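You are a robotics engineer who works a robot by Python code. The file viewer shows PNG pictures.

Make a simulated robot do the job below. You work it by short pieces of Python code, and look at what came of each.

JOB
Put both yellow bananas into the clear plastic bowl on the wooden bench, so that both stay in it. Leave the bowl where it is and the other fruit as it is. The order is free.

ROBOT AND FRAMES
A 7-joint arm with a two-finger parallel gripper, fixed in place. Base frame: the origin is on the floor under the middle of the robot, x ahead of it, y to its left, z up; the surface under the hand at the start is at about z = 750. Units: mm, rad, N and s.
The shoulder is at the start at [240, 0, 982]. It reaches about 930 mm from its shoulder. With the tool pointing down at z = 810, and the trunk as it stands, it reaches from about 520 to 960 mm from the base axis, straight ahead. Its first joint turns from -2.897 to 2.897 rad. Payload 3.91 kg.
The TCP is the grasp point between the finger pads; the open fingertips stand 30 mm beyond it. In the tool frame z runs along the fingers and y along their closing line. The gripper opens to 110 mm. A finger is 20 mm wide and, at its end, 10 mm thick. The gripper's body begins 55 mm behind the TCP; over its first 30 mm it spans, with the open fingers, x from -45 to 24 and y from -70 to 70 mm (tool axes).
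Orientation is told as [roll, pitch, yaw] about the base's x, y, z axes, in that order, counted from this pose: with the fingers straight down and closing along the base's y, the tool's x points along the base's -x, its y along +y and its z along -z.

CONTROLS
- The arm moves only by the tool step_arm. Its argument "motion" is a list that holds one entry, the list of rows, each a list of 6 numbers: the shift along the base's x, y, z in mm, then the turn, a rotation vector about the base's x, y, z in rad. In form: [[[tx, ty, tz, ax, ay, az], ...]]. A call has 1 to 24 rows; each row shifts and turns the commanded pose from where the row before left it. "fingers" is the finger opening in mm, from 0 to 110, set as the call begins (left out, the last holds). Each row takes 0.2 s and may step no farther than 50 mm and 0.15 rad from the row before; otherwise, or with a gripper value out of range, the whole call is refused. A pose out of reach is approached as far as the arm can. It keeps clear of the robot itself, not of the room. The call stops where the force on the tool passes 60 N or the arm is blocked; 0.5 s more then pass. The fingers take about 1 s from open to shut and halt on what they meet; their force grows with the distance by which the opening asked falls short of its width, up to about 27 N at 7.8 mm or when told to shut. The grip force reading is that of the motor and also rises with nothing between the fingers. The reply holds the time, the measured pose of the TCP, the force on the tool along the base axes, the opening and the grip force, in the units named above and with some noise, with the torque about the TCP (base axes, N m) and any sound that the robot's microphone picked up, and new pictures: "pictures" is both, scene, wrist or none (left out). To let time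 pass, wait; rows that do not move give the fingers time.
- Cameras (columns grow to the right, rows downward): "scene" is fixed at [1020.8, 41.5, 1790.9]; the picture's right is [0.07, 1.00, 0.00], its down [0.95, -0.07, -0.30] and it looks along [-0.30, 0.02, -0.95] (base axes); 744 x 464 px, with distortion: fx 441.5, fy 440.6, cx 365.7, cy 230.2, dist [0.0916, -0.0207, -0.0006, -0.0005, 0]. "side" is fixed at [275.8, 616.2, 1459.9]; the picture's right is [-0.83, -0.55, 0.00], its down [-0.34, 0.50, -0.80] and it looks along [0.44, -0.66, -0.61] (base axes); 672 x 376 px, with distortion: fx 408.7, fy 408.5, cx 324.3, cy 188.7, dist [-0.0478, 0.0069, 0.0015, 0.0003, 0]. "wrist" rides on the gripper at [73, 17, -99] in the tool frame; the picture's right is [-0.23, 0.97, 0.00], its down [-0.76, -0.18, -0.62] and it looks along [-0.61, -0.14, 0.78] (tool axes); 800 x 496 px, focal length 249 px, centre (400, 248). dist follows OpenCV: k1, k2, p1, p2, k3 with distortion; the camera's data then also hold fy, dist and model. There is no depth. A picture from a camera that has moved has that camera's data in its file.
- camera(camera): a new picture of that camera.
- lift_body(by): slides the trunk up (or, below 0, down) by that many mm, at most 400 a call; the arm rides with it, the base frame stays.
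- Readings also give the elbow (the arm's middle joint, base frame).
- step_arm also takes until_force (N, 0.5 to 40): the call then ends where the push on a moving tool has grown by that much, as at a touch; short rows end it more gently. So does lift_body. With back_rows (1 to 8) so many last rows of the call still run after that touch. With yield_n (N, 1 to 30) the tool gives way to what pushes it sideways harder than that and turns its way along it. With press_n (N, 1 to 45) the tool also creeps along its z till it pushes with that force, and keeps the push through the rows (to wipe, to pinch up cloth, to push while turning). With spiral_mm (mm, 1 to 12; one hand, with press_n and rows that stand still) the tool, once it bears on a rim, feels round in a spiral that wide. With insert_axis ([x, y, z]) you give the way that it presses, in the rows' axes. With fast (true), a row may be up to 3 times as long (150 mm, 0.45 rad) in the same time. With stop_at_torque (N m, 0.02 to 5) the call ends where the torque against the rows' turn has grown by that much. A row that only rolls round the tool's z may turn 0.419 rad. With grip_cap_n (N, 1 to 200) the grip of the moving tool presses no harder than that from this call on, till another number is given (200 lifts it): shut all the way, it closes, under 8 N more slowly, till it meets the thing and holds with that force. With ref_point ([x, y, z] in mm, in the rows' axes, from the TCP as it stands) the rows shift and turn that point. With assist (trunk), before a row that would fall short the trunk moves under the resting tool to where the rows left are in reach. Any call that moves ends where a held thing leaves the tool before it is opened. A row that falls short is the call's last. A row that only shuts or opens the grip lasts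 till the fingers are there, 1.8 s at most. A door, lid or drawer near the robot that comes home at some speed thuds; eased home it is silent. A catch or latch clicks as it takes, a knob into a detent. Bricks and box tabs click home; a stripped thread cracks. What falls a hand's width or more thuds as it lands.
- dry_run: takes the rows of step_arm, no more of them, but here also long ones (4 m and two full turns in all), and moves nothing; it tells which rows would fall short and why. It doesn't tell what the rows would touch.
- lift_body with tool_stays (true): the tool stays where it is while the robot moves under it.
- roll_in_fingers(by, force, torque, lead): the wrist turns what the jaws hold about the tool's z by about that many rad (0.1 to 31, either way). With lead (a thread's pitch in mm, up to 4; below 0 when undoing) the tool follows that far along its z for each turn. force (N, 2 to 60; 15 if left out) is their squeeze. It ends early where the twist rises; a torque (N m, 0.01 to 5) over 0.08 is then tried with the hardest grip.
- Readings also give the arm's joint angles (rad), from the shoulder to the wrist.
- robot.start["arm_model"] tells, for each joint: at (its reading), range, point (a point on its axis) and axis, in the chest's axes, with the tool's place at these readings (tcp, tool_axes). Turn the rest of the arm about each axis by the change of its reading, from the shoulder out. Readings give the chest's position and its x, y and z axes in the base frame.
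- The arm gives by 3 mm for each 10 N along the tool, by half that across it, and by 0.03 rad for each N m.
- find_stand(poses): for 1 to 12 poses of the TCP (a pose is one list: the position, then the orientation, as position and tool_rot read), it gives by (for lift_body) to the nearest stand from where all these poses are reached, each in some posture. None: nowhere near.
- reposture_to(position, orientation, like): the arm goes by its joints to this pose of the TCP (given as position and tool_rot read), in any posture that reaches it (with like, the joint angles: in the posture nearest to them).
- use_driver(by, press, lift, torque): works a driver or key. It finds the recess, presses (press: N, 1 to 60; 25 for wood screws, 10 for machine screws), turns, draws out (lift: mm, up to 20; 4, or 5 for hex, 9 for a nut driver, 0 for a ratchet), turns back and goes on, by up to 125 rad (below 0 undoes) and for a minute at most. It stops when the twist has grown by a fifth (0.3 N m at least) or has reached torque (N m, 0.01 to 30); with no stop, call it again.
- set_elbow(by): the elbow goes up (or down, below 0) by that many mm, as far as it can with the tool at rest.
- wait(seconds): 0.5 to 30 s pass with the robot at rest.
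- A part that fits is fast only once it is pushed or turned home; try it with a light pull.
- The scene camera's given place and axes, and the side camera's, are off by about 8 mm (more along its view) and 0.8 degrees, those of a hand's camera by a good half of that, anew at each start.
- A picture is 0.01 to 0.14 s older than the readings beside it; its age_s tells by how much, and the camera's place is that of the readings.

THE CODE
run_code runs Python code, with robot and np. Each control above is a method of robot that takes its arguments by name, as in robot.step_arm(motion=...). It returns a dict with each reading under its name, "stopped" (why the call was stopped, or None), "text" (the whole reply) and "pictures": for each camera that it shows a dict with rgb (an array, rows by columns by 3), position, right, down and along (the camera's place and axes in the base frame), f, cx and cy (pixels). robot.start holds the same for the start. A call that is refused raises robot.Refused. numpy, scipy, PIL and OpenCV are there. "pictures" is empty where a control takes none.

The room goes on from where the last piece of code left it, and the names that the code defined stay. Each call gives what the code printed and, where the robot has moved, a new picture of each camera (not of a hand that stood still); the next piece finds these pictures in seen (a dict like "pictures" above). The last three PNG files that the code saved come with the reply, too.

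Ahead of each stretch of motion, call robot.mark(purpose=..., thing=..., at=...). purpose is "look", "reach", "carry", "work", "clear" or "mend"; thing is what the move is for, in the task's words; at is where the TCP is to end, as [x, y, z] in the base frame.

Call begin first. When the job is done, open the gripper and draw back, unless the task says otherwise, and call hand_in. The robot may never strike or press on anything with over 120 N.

Request:
begin()

```text
The code runs in /workdir/runs/start0.
t: 0.0
position: [542.1, -96.6, 1143.0]
tool_rot: [0.001, 0.001, 0.001]
wrist_force: [0.2, 0.3, 0.8]
torque: [-0.01, 0.03, 0.0]
grip_width: 110.0
grasp_force: 0.1
joint angles: [-0.838, 2.059, 0.838, 1.871, -2.33, -2.011, -1.401]
elbow: [465.9, 208.4, 1170.3]
trunk travel left (down, up): [-497.0, 185.0]
chest position: [139.8, 0.9, 983.0]
chest axes: [[1.0, -0.0002, 0.0], [0.0002, 1.0, 0.0], [0.0, 0.0, 1.0]]
at 0 s; pictures: scene, wrist, side
```

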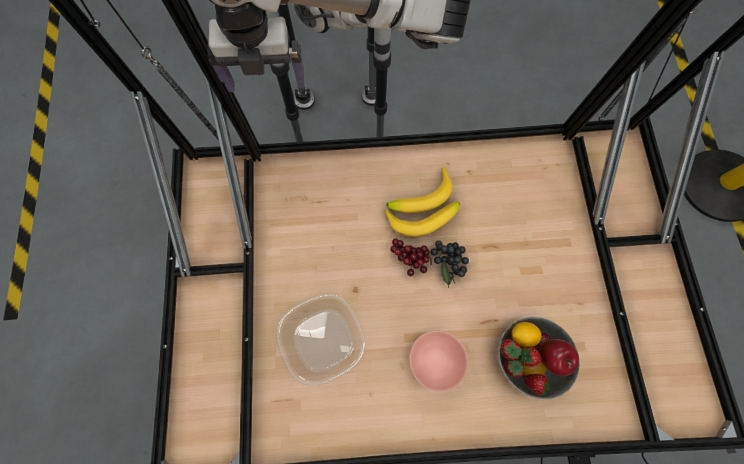

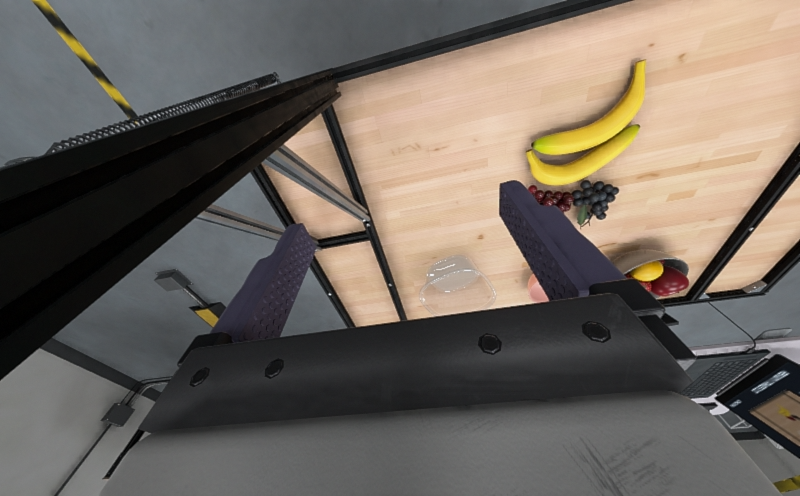

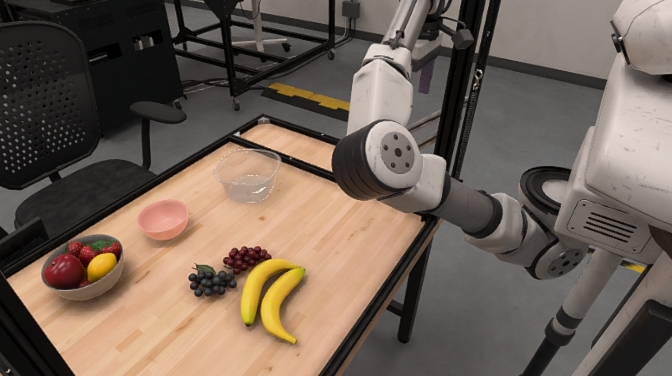

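```python
import cv2, json
from PIL import Image
S=robot.start
print(S.keys())
for k,v in S['pictures'].items():
    print(k,{a:(b if a!='rgb' else b.shape) for a,b in v.items()})
print(S['arm_model'])
def crop(p,box,s,name):
    im=Image.fromarray(p['rgb']).crop(box)
    im=im.resize((im.width*s,im.height*s),Image.LANCZOS); im.save(name)
P=S['pictures']
crop(P['scene'],(360,150,500,300),6,'a.png')
crop(P['side'],(170,230,330,360),6,'b.png')
crop(P['wrist'],(490,40,680,240),5,'c.png')
```

```text
dict_keys(['stopped', 'text', 't', 'position', 'tool_rot', 'wrist_force', 'torque', 'grip_width', 'grasp_force', 'joint angles', 'elbow', 'trunk travel left (down, up)', 'chest position', 'chest axes', 'pictures', 'arm_model'])
scene {'position': array([1020.8,   41.5, 1790.9]), 'right': array([0.0748, 0.9972, 0.    ]), 'down': array([ 0.9509, -0.0713, -0.3011]), 'along': array([-0.3002,  0.0225, -0.9536]), 'f': 441.5, 'cx': 365.7, 'cy': 230.2, 'fy': 440.6, 'dist': array([ 0.0916, -0.0207, -0.0006, -0.0005,  0.    ]), 'model': 'radial', 'age_s': 0.07, 'rgb': (464, 744, 3)}
wrist {'position': array([ 470.4,  -78.8, 1241.7]), 'right': array([ 0.2283,  0.9736, -0.    ]), 'down': array([ 0.761 , -0.1784,  0.6237]), 'along': array([ 0.6072, -0.1424, -0.7817]), 'f': 249.2, 'cx': 400.0, 'cy': 248.0, 'age_s': 0.038, 'rgb': (496, 800, 3)}
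side {'position': array([ 275.8,  616.2, 1459.9]), 'right': array([-0.832 , -0.5548,  0.    ]), 'down': array([-0.3361,  0.504 , -0.7956]), 'along': array([ 0.4414, -0.6619, -0.6058]), 'f': 408.7, 'cx': 324.3, 'cy': 188.7, 'fy': 408.5, 'dist': array([-0.0478,  0.0069,  0.0015,  0.0003,  0.    ]), 'model': 'radial', 'age_s': 0.083, 'rgb': (376, 672, 3)}
{'at': [-0.83689, 2.05984, 0.83828, 1.87064, -2.33036, -2.0101, -1.40185], 'range': [[-2.86234, 2.86234], [-1.15192, 2.16421], [-2.56563, 2.56563], [0.03491, 2.56563], [-2.86234, 2.86234], [-2.00713, 2.00713], [-3.00197, 3.00197]], 'point': [[100.0, 0.0, 100.0], [100.0, 0.0, 0.0], [163.9, 70.8, 50.7], [324.9, 210.2, 189.9], [365.9, 121.9, 260.9], [403.0, -96.5, 365.0], [403.0, -96.5, 295.0]], 'axis': [[0.0, 0.0, -1.0], [0.7426, -0.6697, 0.0], [0.5912, 0.6556, 0.4697], [0.7305, -0.1885, -0.6563], [0.1518, -0.8922, 0.4253], [-0.9858, -0.1677, 0.0], [0.0, 0.0, -1.0]], 'slides': [False, False, False, False, False, False, False], 'tcp': [403.0, -96.5, 160.0], 'tool_axes': [[-1.0, 0.0005, 0.0], [0.0005, 1.0, 0.0], [0.0, 0.0, -1.0]]}
at 0 s; pictures: a.png, b.png, c.png
```

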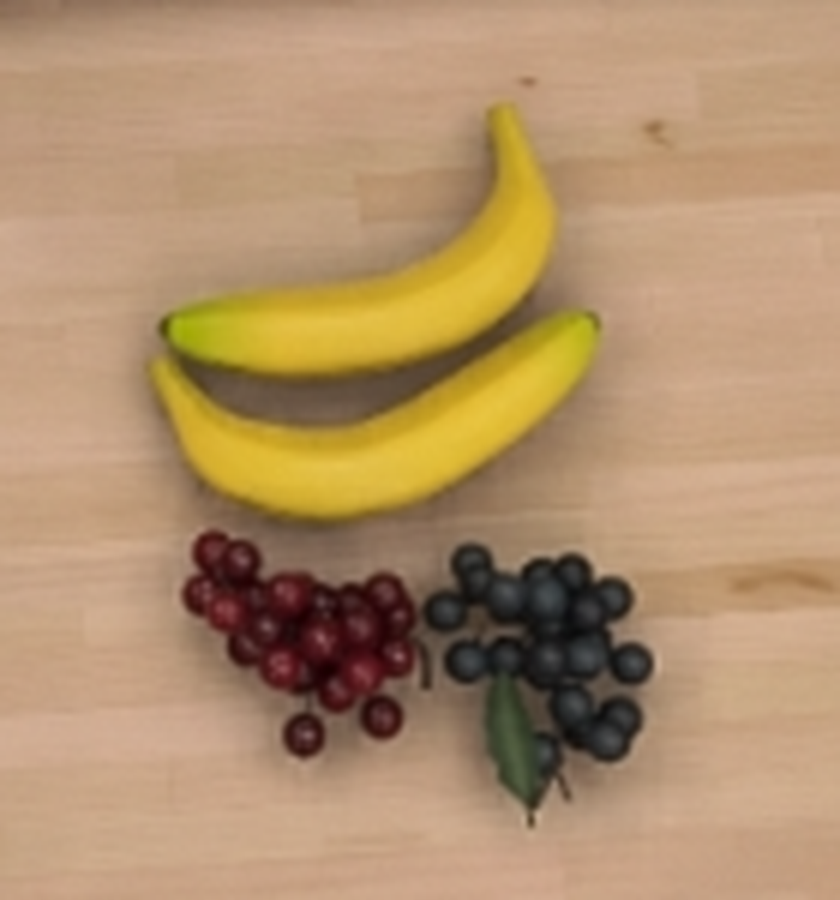

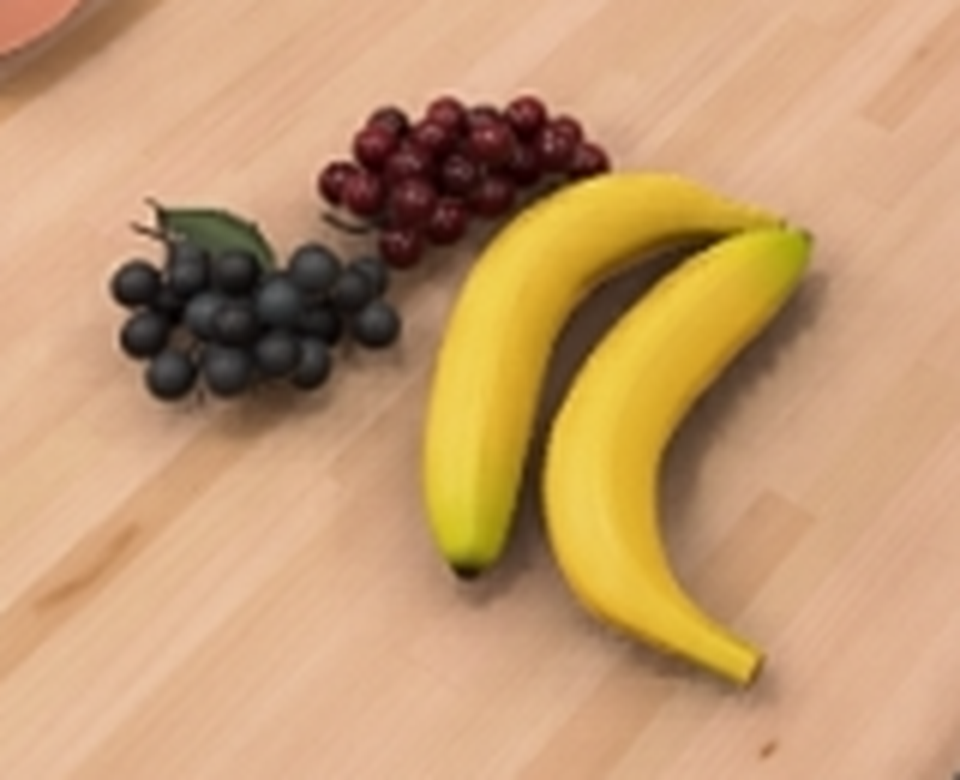

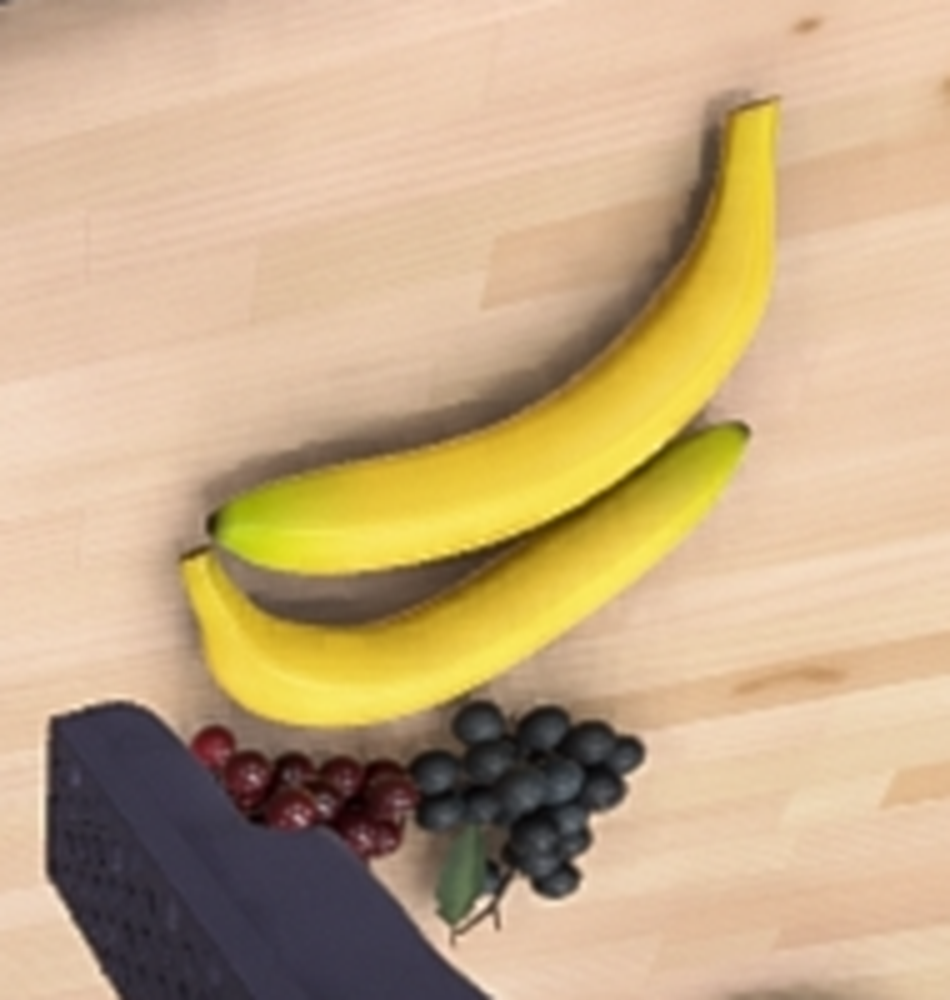

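```python
def Rcam(p): return np.array([p['right'],p['down'],p['along']],float)
def Kd(p):
    return np.array([[p['f'],0,p['cx']],[0,p.get('fy',p['f']),p['cy']],[0,0,1.]]), np.array(p.get('dist',np.zeros(5)),float)
def ray(p,uv):
    K,d=Kd(p)
    n=cv2.undistortPoints(np.array([[uv]],float),K,d)[0,0]
    v=Rcam(p).T@np.array([n[0],n[1],1.]); return np.array(p['position'],float),v/np.linalg.norm(v)
def onz(p,uv,z):
    o,v=ray(p,uv); return o+v*(z-o[2])/v[2]
def proj(p,X):
    X=np.atleast_2d(np.array(X,float)); K,d=Kd(p)
    c=(X-np.array(p['position']))@Rcam(p).T
    return cv2.projectPoints(c,np.zeros(3),np.zeros(3),K,d)[0][:,0]
def tri(obs):
    A=np.zeros((3,3));b=np.zeros(3);rs=[]
    for p,uv in obs:
        o,v=ray(p,uv);M=np.eye(3)-np.outer(v,v);A+=M;b+=M@o;rs.append((o,M))
    X=np.linalg.solve(A,b); return X,[round(float(np.linalg.norm(M@(X-o))),1) for o,M in rs]
sc=lambda x,y:(360+x/6-.5,150+y/6-.5)
sd=lambda x,y:(170+x/6-.5,230+y/6-.5)
wr=lambda x,y:(490+x/5-.5,40+y/5-.5)
F={'A_tip':(sc(165,326),sd(806,237),wr(212,525)),
'A_stem':(sc(502,105),sd(757,670),wr(753,103)),
'B_tip':(sc(596,319),sd(466,572),wr(746,430)),
'B_stem':(sc(158,360),sd(782,222),wr(193,555)),
'knot1':(sc(528,81),sd(768,749),wr(807,25)),
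'leaf':(sc(531,808),sd(160,210),wr(455,925)),
}
for k,(a,b,c) in F.items():
    X,e=tri([(P['scene'],a),(P['side'],b),(P['wrist'],c)]); print(k,X.round(1),e, tri([(P['scene'],a),(P['side'],b)])[0].round(1), tri([(P['scene'],a),(P['wrist'],c)])[0].round(1))
crop(P['scene'],(260,275,390,400),7,'a.png')
crop(P['side'],(200,130,300,220),9,'b.png')
crop(P['wrist'],(405,240,510,330),9,'c.png')
```

```text
A_tip [648.4 125.7 776.2] [10.7, 9.6, 7.8] [644.3 129.3 777.3] [646.3 117.5 794.2]
A_stem [558.9 276.4 770.2] [11.7, 8.8, 8.3] [554.4 279.4 773.4] [559.5 264.5 787.8]
B_tip [657.4 302.3 774.1] [10.7, 8.7, 8.1] [652.7 305.1 775.4] [656.1 290.6 790.1]
B_stem [661.  122.  771.9] [10.5, 9.9, 6.8] [657.7 125.7 773.8] [658.1 114.2 788. ]
knot1 [543.8 291.8 760.6] [11.7, 8.8, 7.9] [539.5 294.3 763.1] [545.  279.2 779. ]
leaf [855.3 249.2 774.1] [9.9, 10.2, 7.4] [851.4 252.9 776.1] [849.8 239.8 785.7]
at 0 s; pictures: a.png, b.png, c.png
```

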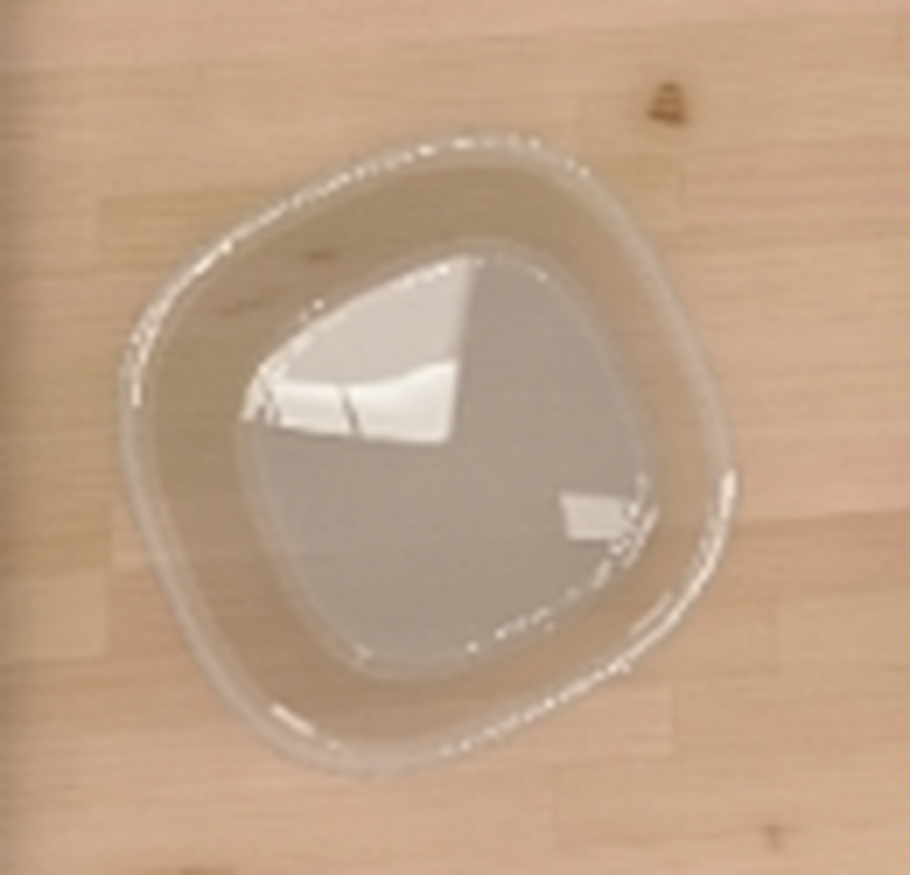

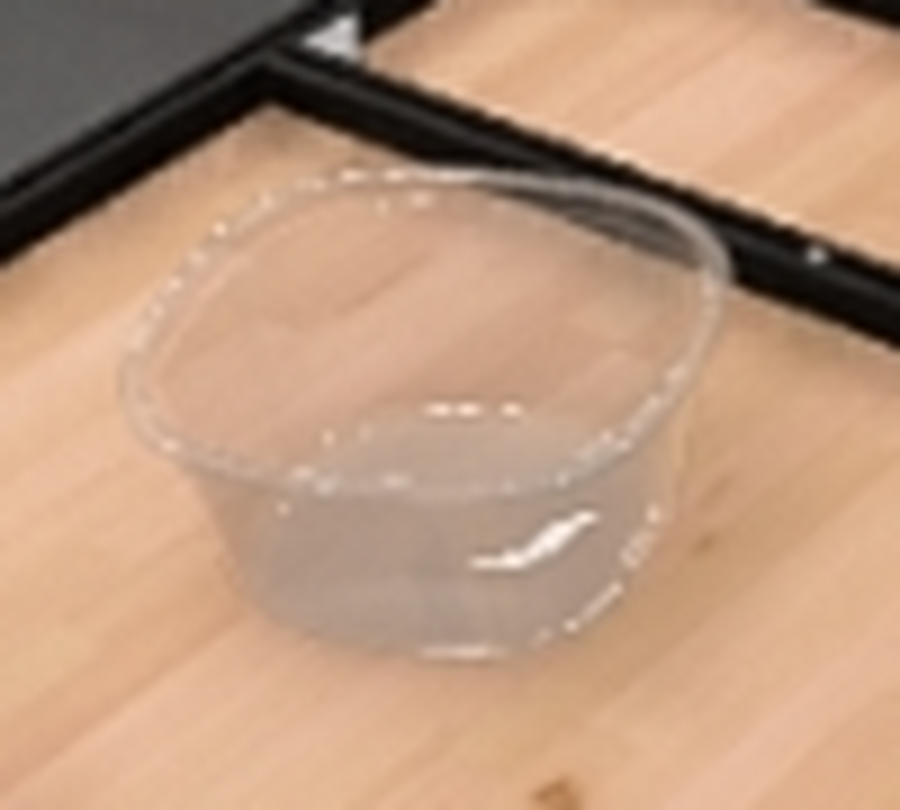

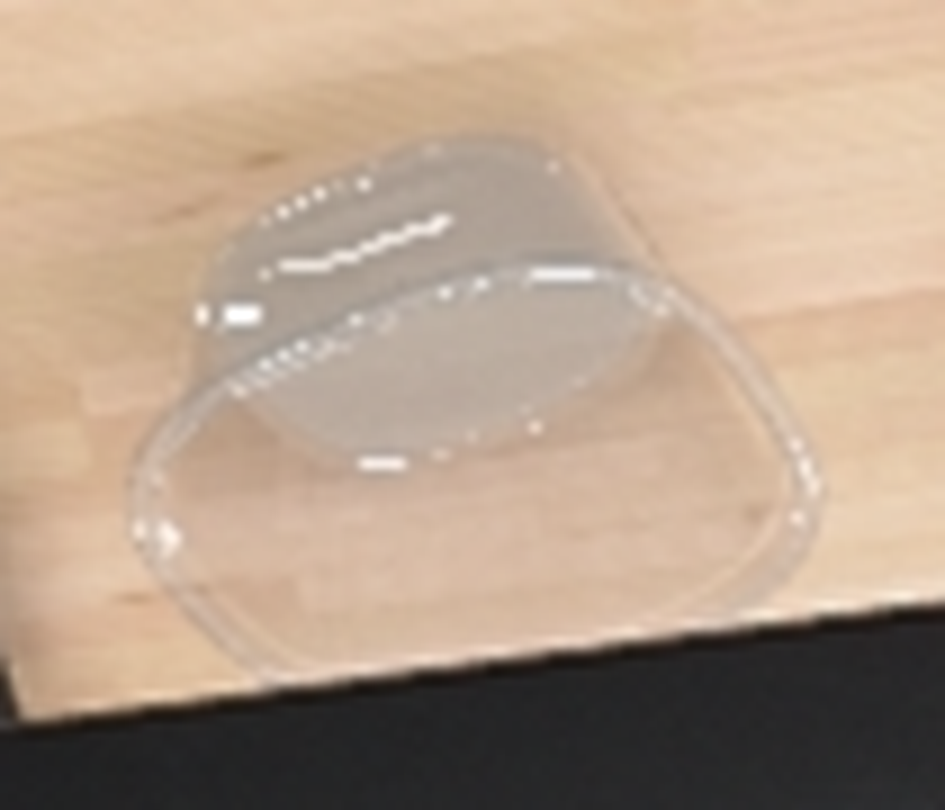

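```python
def avgpic(cam,n=4):
    ps=[robot.camera(camera=cam)['pictures'][cam] for i in range(n)]
    q=dict(ps[-1]); q['rgb']=np.mean([p['rgb'].astype(float) for p in ps],0).round().astype(np.uint8)
    for k in ('position','right','down','along'): q[k]=np.mean([p[k] for p in ps],0)
    return q
P0={c:avgpic(c) for c in ('scene','side','wrist')}
def ortho(p,z,x0,x1,y0,y1,s=1.):
    xs=np.arange(x0,x1,1/s);ys=np.arange(y0,y1,1/s)
    X,Y=np.meshgrid(xs,ys,indexing='ij')
    W=np.stack([X,Y,np.full_like(X,z)],-1).reshape(-1,3)
    c=(W-np.array(p['position']))@Rcam(p).T
    x=c[:,0]/c[:,2];y=c[:,1]/c[:,2];K,d=Kd(p);r2=x*x+y*y;k=1+d[0]*r2+d[1]*r2*r2
    u=K[0,0]*(x*k+2*d[2]*x*y+d[3]*(r2+2*x*x))+K[0,2];v=K[1,1]*(y*k+d[2]*(r2+2*y*y)+2*d[3]*x*y)+K[1,2]
    return cv2.remap(p['rgb'],u.reshape(X.shape).astype(np.float32),v.reshape(X.shape).astype(np.float32),cv2.INTER_CUBIC)
for c,n in zip(P0,'abc'):
    Image.fromarray(ortho(P0[c],750,420,1220,-350,750)).save(n+'.png')
print(P0['wrist'])
```

```text
{'position': array([ 470.4,  -78.8, 1241.7]), 'right': array([0.2283, 0.9736, 0.    ]), 'down': array([ 0.761 , -0.1784,  0.6237]), 'along': array([ 0.6072, -0.1424, -0.7817]), 'f': 249.2, 'cx': 400.0, 'cy': 248.0, 'age_s': 0.038, 'rgb': array([[[122, 130, 135],
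        [123, 130, 136],
        [124, 131, 137],
        ...,
        [243, 207, 177],
        [244, 208, 177],
        [243, 207, 178]],

       [[122, 129, 134],
        [123, 130, 135],
        [124, 131, 137],
        ...,
        [244, 208, 178],
        [244, 208, 178],
        [244, 208, 178]],

       [[122, 129, 134],
        [122, 129, 134],
        [124, 131, 136],
        ...,
        [244, 208, 178],
        [244, 208, 178],
        [244, 208, 178]],

       ...,

       [[136, 138, 135],
        [136, 137, 134],
        [135, 136, 134],
        ...,
        [111, 112, 110],
        [111, 112, 110],
        [110, 111, 109]],

       [[136, 136, 134],
        [135, 136, 134],
        [135, 136, 134],
        ...,
        [111, 111, 109],
        [111, 111, 109],
        [111, 112, 110]],

       [[135, 136, 133],
        [134, 136, 133],
        [134, 135, 133],
        ...,
        [112, 112, 110],
        [111, 111, 110],
        [111, 112, 110]]], shape=(496, 800, 3), dtype=uint8)}
at 0 s; pictures: a.png, b.png, c.png
```

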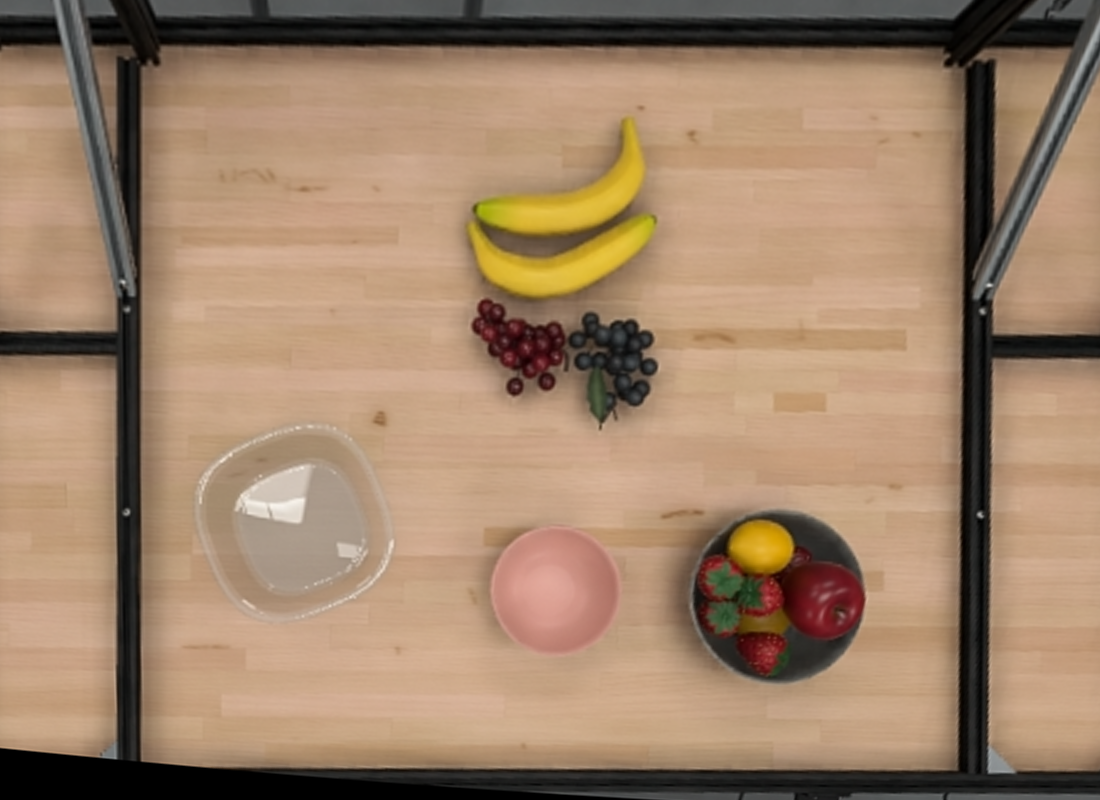

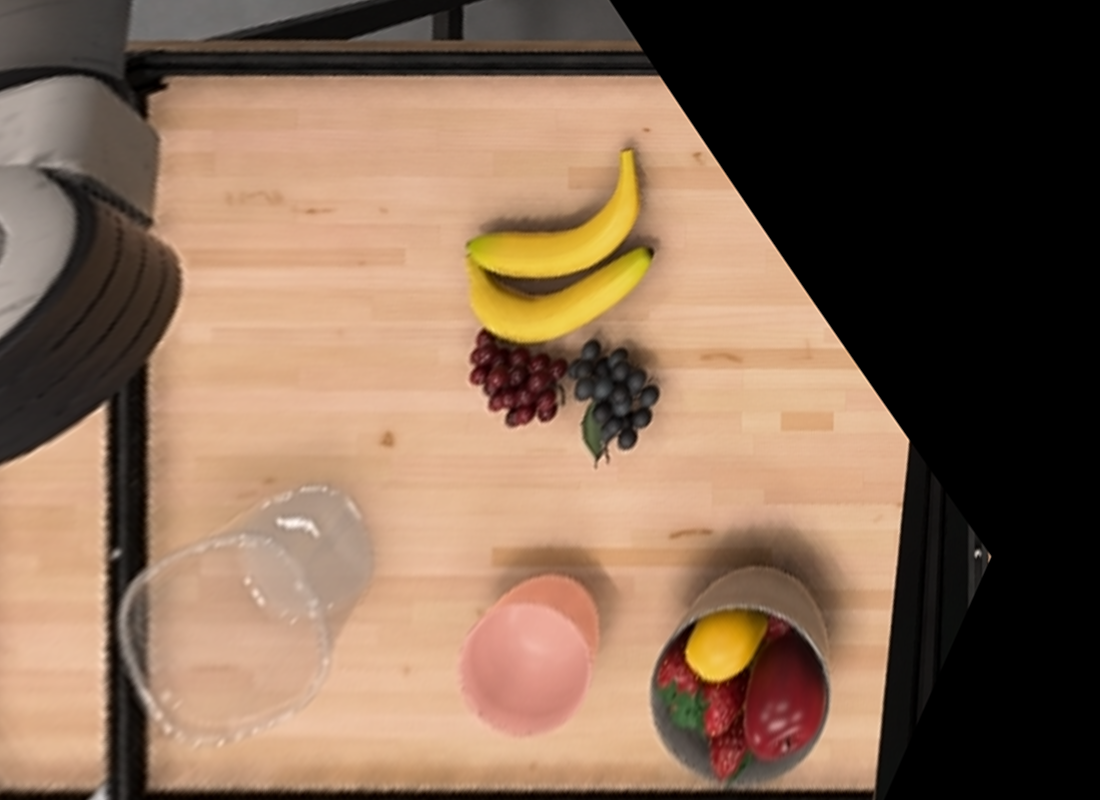

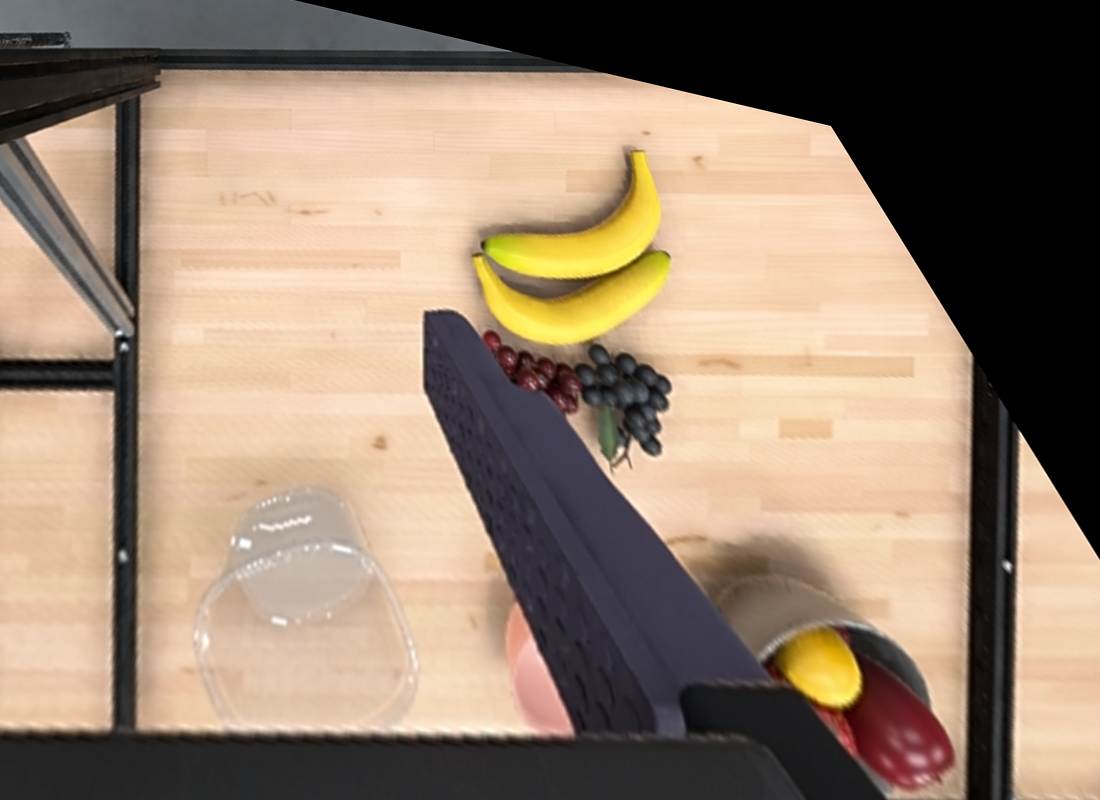

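```python
from scipy.optimize import least_squares
from scipy.spatial.transform import Rotation as Rot
O={c:cv2.cvtColor(ortho(P0[c],750,420,1220,-350,750),cv2.COLOR_RGB2GRAY).astype(np.float32) for c in P0}
pts={'scene':[(641,107),(692,134),(380,418),(305,188),(376,188),(712,337),(800,402),(683,513),(398,650),(895,486),(250,176)],
'side':[(646,130),(698,156),(388,439),(312,210),(383,210),(720,357),(807,421),(690,533),(406,670),None,(256,199)],
'wrist':[(646,133),(699,160),(380,442),(307,212),(378,212),(719,362),(805,429),None,None,(902,514),(250,199)]}
def match(a,pa,b,pb,h=(12,12),r=4):
    t=cv2.GaussianBlur(a,(0,0),1)[pa[1]-h[1]:pa[1]+h[1]+1,pa[0]-h[0]:pa[0]+h[0]+1]
    s=cv2.GaussianBlur(b,(0,0),1)[pb[1]-h[1]-r:pb[1]+h[1]+r+1,pb[0]-h[0]-r:pb[0]+h[0]+r+1]
    m=cv2.matchTemplate(s,t,cv2.TM_CCOEFF_NORMED); m2=cv2.resize(m,None,fx=9,fy=9,interpolation=cv2.INTER_CUBIC)
    j,i=np.unravel_index(m2.argmax(),m2.shape)
    return (pb[0]-r+(i-4)/9,pb[1]-r+(j-4)/9),m.max()
obs=[] # (pic key, point id, uv)
for i,pa in enumerate(pts['scene']):
    h=(32,14) if i in(5,6,7,10) else (9,9)
    for c in pts:
        pb=pts[c][i]
        if pb is None: continue
        q,s=(pa,1) if c=='scene' else match(O['scene'],pa,O[c],pb,h)
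        print(i,c,np.round(q,1),round(float(s),2),end=' | ')
        obs.append((c,i,proj(P0[c],[420+q[1],-350+q[0],750])[0]))
    print()
nT=len(pts['scene'])
free=['A_tip','A_stem','B_tip','B_stem']
for j,k in enumerate(free):
    for c,uv in zip(('scene','side','wrist'),F[k]): obs.append((c,nT+j,np.array(uv)))
def adj(p,d):
    q=dict(p);R=Rcam(p);R2=Rot.from_rotvec(d[3:]).as_matrix()@R
    q['position']=np.array(p['position'])+R.T@d[:3];q['right'],q['down'],q['along']=R2;return q
cams=['scene','side','wrist']
def unpack(v):
    D={c:v[6*i:6*i+6] for i,c in enumerate(cams)}; z=v[18]
    X=[np.r_[v[19+2*i:21+2*i],z] for i in range(nT)]+[v[19+2*nT+3*j:22+2*nT+3*j] for j in range(len(free))]
    return D,z,X
def res(v):
    D,z,X=unpack(v);r=[]
    Q={c:adj(P0[c],D[c]) for c in cams}
    for c,i,uv in obs: r+=list((proj(Q[c],X[i])[0]-uv)/(0.3 if i<nT else 0.7))
    for c in cams:
        k=.55 if c=='wrist' else 1
        r+=list(D[c][:3]/(np.array([4,4,7])*k))+list(D[c][3:]/(0.008*k))
    r.append((z-750)/4);return np.array(r)
v0=np.r_[np.zeros(18),750,np.array([[440+p[1],-350+p[0]] for p in pts['scene']]).ravel(),[648,125,770,559,276,770,657,302,770,661,122,770]]
so=least_squares(res,v0,x_scale='jac');D,zt,X=unpack(so.x)
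print(so.cost,zt);print({c:D[c].round(3) for c in D});print(np.round(X,1))
Q={c:adj(P0[c],D[c]) for c in cams}
cov=np.linalg.inv(so.jac.T@so.jac);print(np.sqrt(np.diag(cov))[18:].round(1))
```

```text
0 scene [641 107] 1.0 | 0 side [646.6 129.2] 0.98 | 0 wrist [646.6 132.2] 0.98 | 
1 scene [692 134] 1.0 | 1 side [697.3 155.6] 0.96 | 1 wrist [697.9 159.3] 0.99 | 
2 scene [380 418] 1.0 | 2 side [387.6 438.7] 0.98 | 2 wrist [380.3 442.2] 0.98 | 
3 scene [305 188] 1.0 | 3 side [312.4 210.2] 0.99 | 3 wrist [306.1 211.3] 0.99 | 
4 scene [376 188] 1.0 | 4 side [383.3 209.8] 0.98 | 4 wrist [377.6 211.6] 0.97 | 
5 scene [712 337] 1.0 | 5 side [718.7 356.7] 0.99 | 5 wrist [717.3 363.2] 0.99 | 
6 scene [800 402] 1.0 | 6 side [807.4 421.1] 0.98 | 6 wrist [805.7 428.7] 0.98 | 
7 scene [683 513] 1.0 | 7 side [691.6 532.3] 0.99 | 
8 scene [398 650] 1.0 | 8 side [406.6 670.8] 0.96 | 
9 scene [895 486] 1.0 | 9 wrist [902.4 513.4] 0.98 | 
10 scene [250 176] 1.0 | 10 side [257.6 198.3] 0.96 | 10 wrist [250.4 198.7] 0.96 | 
8.100830988450943 753.0131901524489
{'scene': array([-1.460e-01,  2.623e+00, -6.834e+00,  1.500e-02, -2.000e-03,
       -0.000e+00]), 'side': array([-5.710e-01, -3.450e+00,  1.377e+00, -2.000e-03, -5.000e-03,
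       -3.000e-03]), 'wrist': array([ 2.750e-01, -2.549e+00,  1.860e+00,  3.000e-03, -1.000e-03,
        4.000e-03])}
[[ 550.   291.2  753. ]
 [ 576.6  342.   753. ]
 [ 858.3   30.3  753. ]
 [ 629.7  -44.1  753. ]
 [ 629.7   26.7  753. ]
 [ 777.9  362.3  753. ]
 [ 842.7  450.4  753. ]
 [ 953.5  333.9  753. ]
 [1090.6   48.1  753. ]
 [ 926.4  546.2  753. ]
 [ 617.6  -99.   753. ]
 [ 655.5  123.3  769.5]
 [ 565.7  274.8  762.8]
 [ 664.8  301.2  767.6]
 [ 668.1  119.7  765.1]]
[3.  2.6 2.7 2.6 2.9 3.1 2.5 2.6 2.3 2.6 2.2 2.9 3.1 3.2 3.5 3.4 3.2 3.9
 2.8 3.5 4.  2.6 2.3 2.7 2.5 3.3 2.6 2.7 3.2 2.7 2.9 3.2 2.7 2.5 3.4]
at 0 s; pictures: none, as the robot has not moved
```

```python
def grid(p,z,x0,x1,y0,y1,s,name=None,step=20):
    im=ortho(p,z,x0,x1,y0,y1,s).copy(); ov=im.copy()
    for x in range(int(np.ceil(x0/step)*step),x1,step):
        cv2.line(ov,(0,int((x-x0)*s)),(im.shape[1],int((x-x0)*s)),(0,0,255),1)
    for y in range(int(np.ceil(y0/step)*step),y1,step):
        cv2.line(ov,(int((y-y0)*s),0),(int((y-y0)*s),im.shape[0]),(0,0,255),1)
    im=cv2.addWeighted(im,.75,ov,.25,0)
    for x in range(int(np.ceil(x0/step)*step),x1,step): cv2.putText(im,str(x),(0,int((x-x0)*s)),0,.4,(0,0,200),1)
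    for y in range(int(np.ceil(y0/step)*step),y1,step): cv2.putText(im,str(y),(int((y-y0)*s),12),0,.4,(0,0,200),1)
    if name: Image.fromarray(im).save(name)
    return im
grid(Q['scene'],771,540,840,80,340,4,'a.png')
# bowl rim
rs=[(260+x/7-.5,275+y/7-.5) for x,y in [(490,133),(580,165),(650,255),(705,370),(737,490),(705,600),(625,672),(510,735),(380,775),(280,748),(200,660),(145,540),(118,420),(140,320),(220,240),(350,170)]]
rd=[(200+x/9-.5,130+y/9-.5) for x,y in [(120,380),(150,305),(215,228),(320,178),(450,170),(600,182),(700,218),(732,280),(695,370),(620,455),(520,492),(420,497),(280,485),(170,452)]]
rw=[(405+x/9-.5,240+y/9-.5) for x,y in [(128,510),(170,420),(280,342),(420,285),(560,258),(680,290),(770,380),(825,490),(790,580),(160,585),(230,665)]]
def sup(v,P2):
    cx,cy,z,th,a,b,n=v; d=P2[:,:2]-[cx,cy]; u=d@[np.cos(th),np.sin(th)];w=d@[-np.sin(th),np.cos(th)]
    return ((np.abs(u/a)**n+np.abs(w/b)**n)**(1/n)-1)*a
def rr(v):
    return sup(v,np.array([onz(Q[c],uv,v[2]) for c,l in (('scene',rs),('side',rd),('wrist',rw)) for uv in l]))
sb=least_squares(rr,[965,-45,830,.4,85,85,3]);print(sb.x.round(2),sb.fun.round(1))
bowl=sb.x
grid(Q['scene'],bowl[2],850,1090,-160,80,4,'b.png')
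grid(Q['scene'],756,850,1090,-160,80,4,'c.png')
```

```text
[ 9.6776e+02 -4.8780e+01  8.3525e+02  3.9000e-01  8.7280e+01  8.6860e+01
  2.8200e+00] [-1.  -0.4 -1.5 -1.9 -0.3  0.4 -0.7 -1.2 -1.2 -1.5 -1.3 -1.2 -1.4 -1.
 -2.3 -2.5 -0.   1.5  1.7  1.2  0.   2.2  1.2  0.5 -0.6 -0.2  0.2  0.1
  1.2 -0.3 -0.3  0.4  3.   1.6  1.8  1.1  0.5  0.4  0.1 -0.3  2. ]
at 0 s; pictures: a.png, b.png, c.png
```

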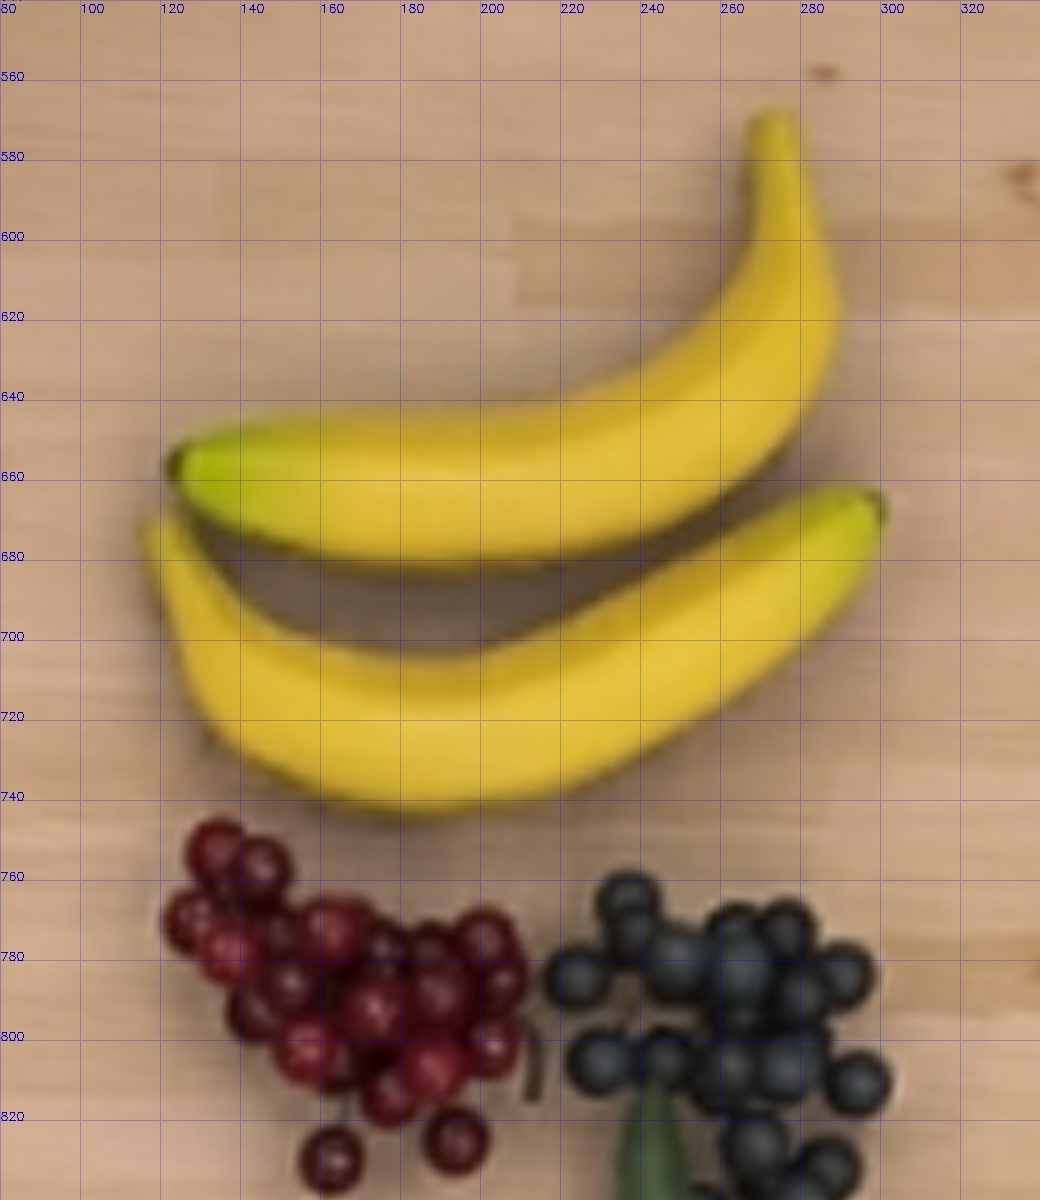

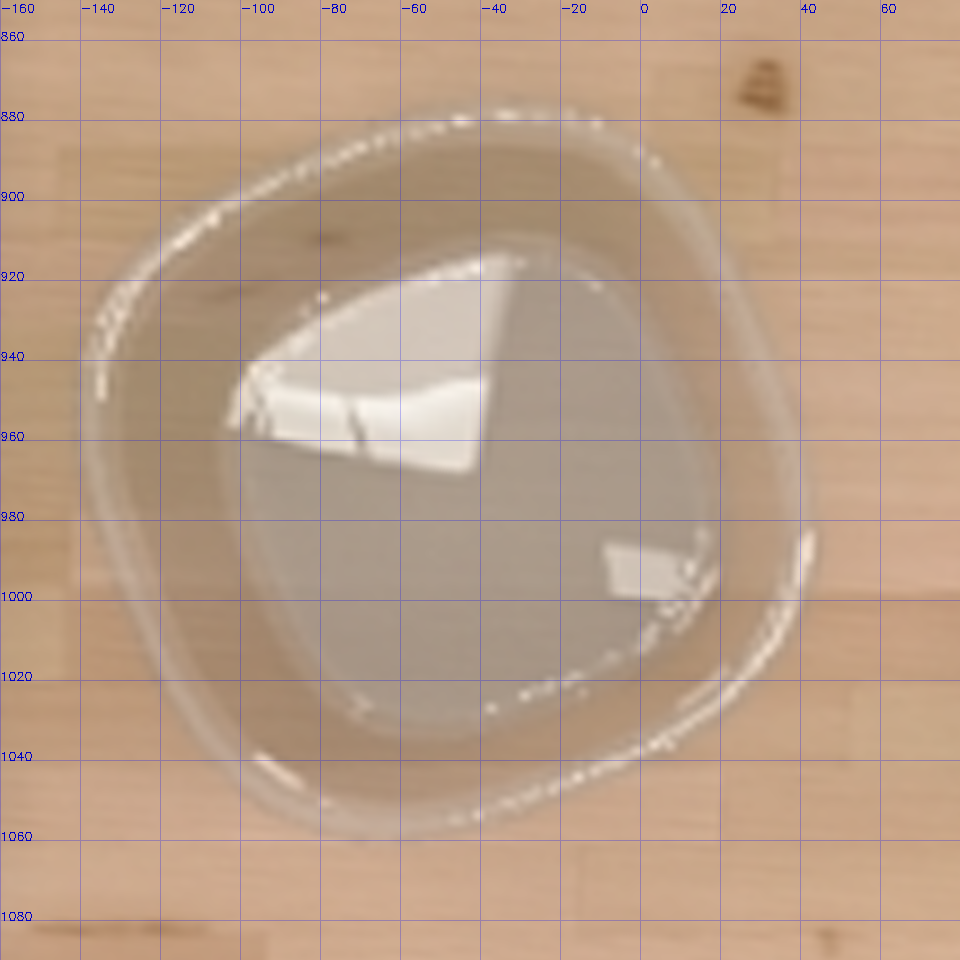

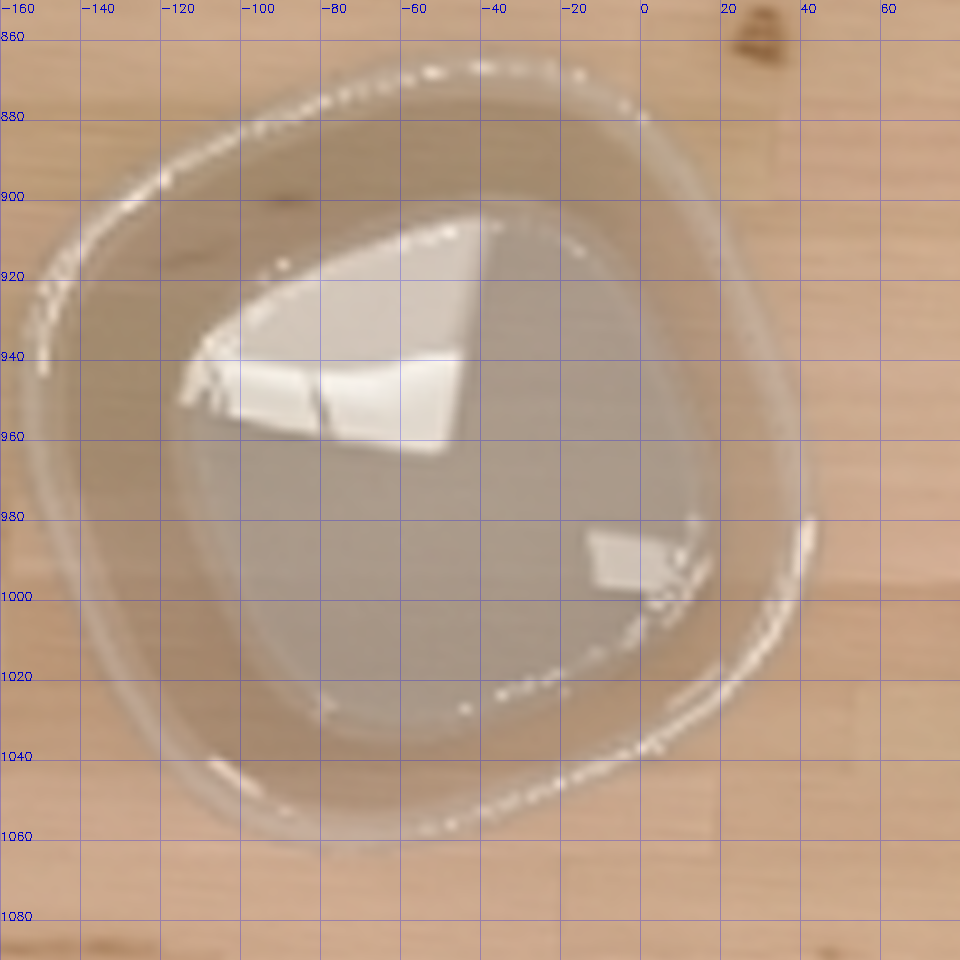

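```python
from scipy.interpolate import splprep,splev
from scipy.optimize import minimize
# centre lines (x,y,r) read off the grid
cA=[(657,127,6),(660,140,13),(661,160,17),(661.5,185,19),(660,210,19),(655,235,19),(643,257,19),(624,273,15.5),(605,276.5,10),(588,274.5,7.5),(571,273,6)]
cB=[(667,296,6),(676,284,12.5),(689,265,16.5),(704,240,18.5),(716,215,19),(723,190,19.5),(720,165,18.5),(710,144,15),(696,131,9.5),(684,124,6.5),(673,120,5)]
def chain(c,n=30):
    c=np.array(c,float);d=np.r_[0,np.cumsum(np.linalg.norm(np.diff(c[:,:2],axis=0),axis=1))]
    t,_=splprep(c.T,u=d/d[-1],s=0);q=np.array(splev(np.linspace(0,1,n),t)).T
    Pn=np.c_[q[:,:2],np.interp(np.linspace(0,1,n),[0,.6,1],[769,770,765])];r=q[:,2]
    w=r**2/np.sum(r**2);return Pn,r,w@Pn,w
BA=chain(cA);BB=chain(cB);print(BA[2],BB[2])
im=grid(Q['scene'],771,540,840,80,340,3)
for B in(BA,BB):
    for p,r in zip(B[0],B[1]): cv2.circle(im,(int((p[1]-80)*3),int((p[0]-540)*3)),int(r*3),(255,0,0),1)
Image.fromarray(im).save('a.png')
AM=S['arm_model'];chest=np.array(S['chest position'])
def fk(q,lift=0):
    R=np.eye(3);t=np.zeros(3);pts=[]
    for i in range(7):
        a=np.array(AM['axis'][i]);p=np.array(AM['point'][i]);pts.append(R@p+t+chest+[0,0,lift])
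        Ri=Rot.from_rotvec(a*(q[i]-AM['at'][i])).as_matrix();t=t+R@(p-Ri@p);R=R@Ri
    return R@np.array(AM['tcp'])+t+chest+[0,0,lift],R,np.array(pts)
print(fk(AM['at'])[2].round(0))
for pose in ([660,208,787,0,0,1.65],[660,208,787,0,0,-1.49],[968,-49,810,0,0,0],[968,-49,810,0,-.2,0],[968,-49,900,0,-.2,0]):
    print(pose,robot.find_stand(poses=[pose])['text'])
crop(P0['scene'],(160,0,480,130),4,'b.png')
crop(P0['side'],(320,0,540,230),4,'c.png')
import os;print(os.cpu_count())
```

```text
[649.42876287 217.51695282 769.23656147] [708.05848485 208.79596733 769.19687964]
[[ 2.400e+02  1.000e+00  1.083e+03]
 [ 2.400e+02  1.000e+00  9.830e+02]
 [ 3.040e+02  7.200e+01  1.034e+03]
 [ 4.650e+02  2.110e+02  1.173e+03]
 [ 5.060e+02  1.230e+02  1.244e+03]
 [ 5.430e+02 -9.600e+01  1.348e+03]
 [ 5.430e+02 -9.600e+01  1.278e+03]]
[660, 208, 787, 0, 0, 1.65] by: 0.0
[660, 208, 787, 0, 0, -1.49] by: 0.0
[968, -49, 810, 0, 0, 0] by: None
[968, -49, 810, 0, -0.2, 0] by: None
[968, -49, 900, 0, -0.2, 0] by: None
2
at 0 s; pictures: scene, wrist, side, a.png, b.png, c.png
```

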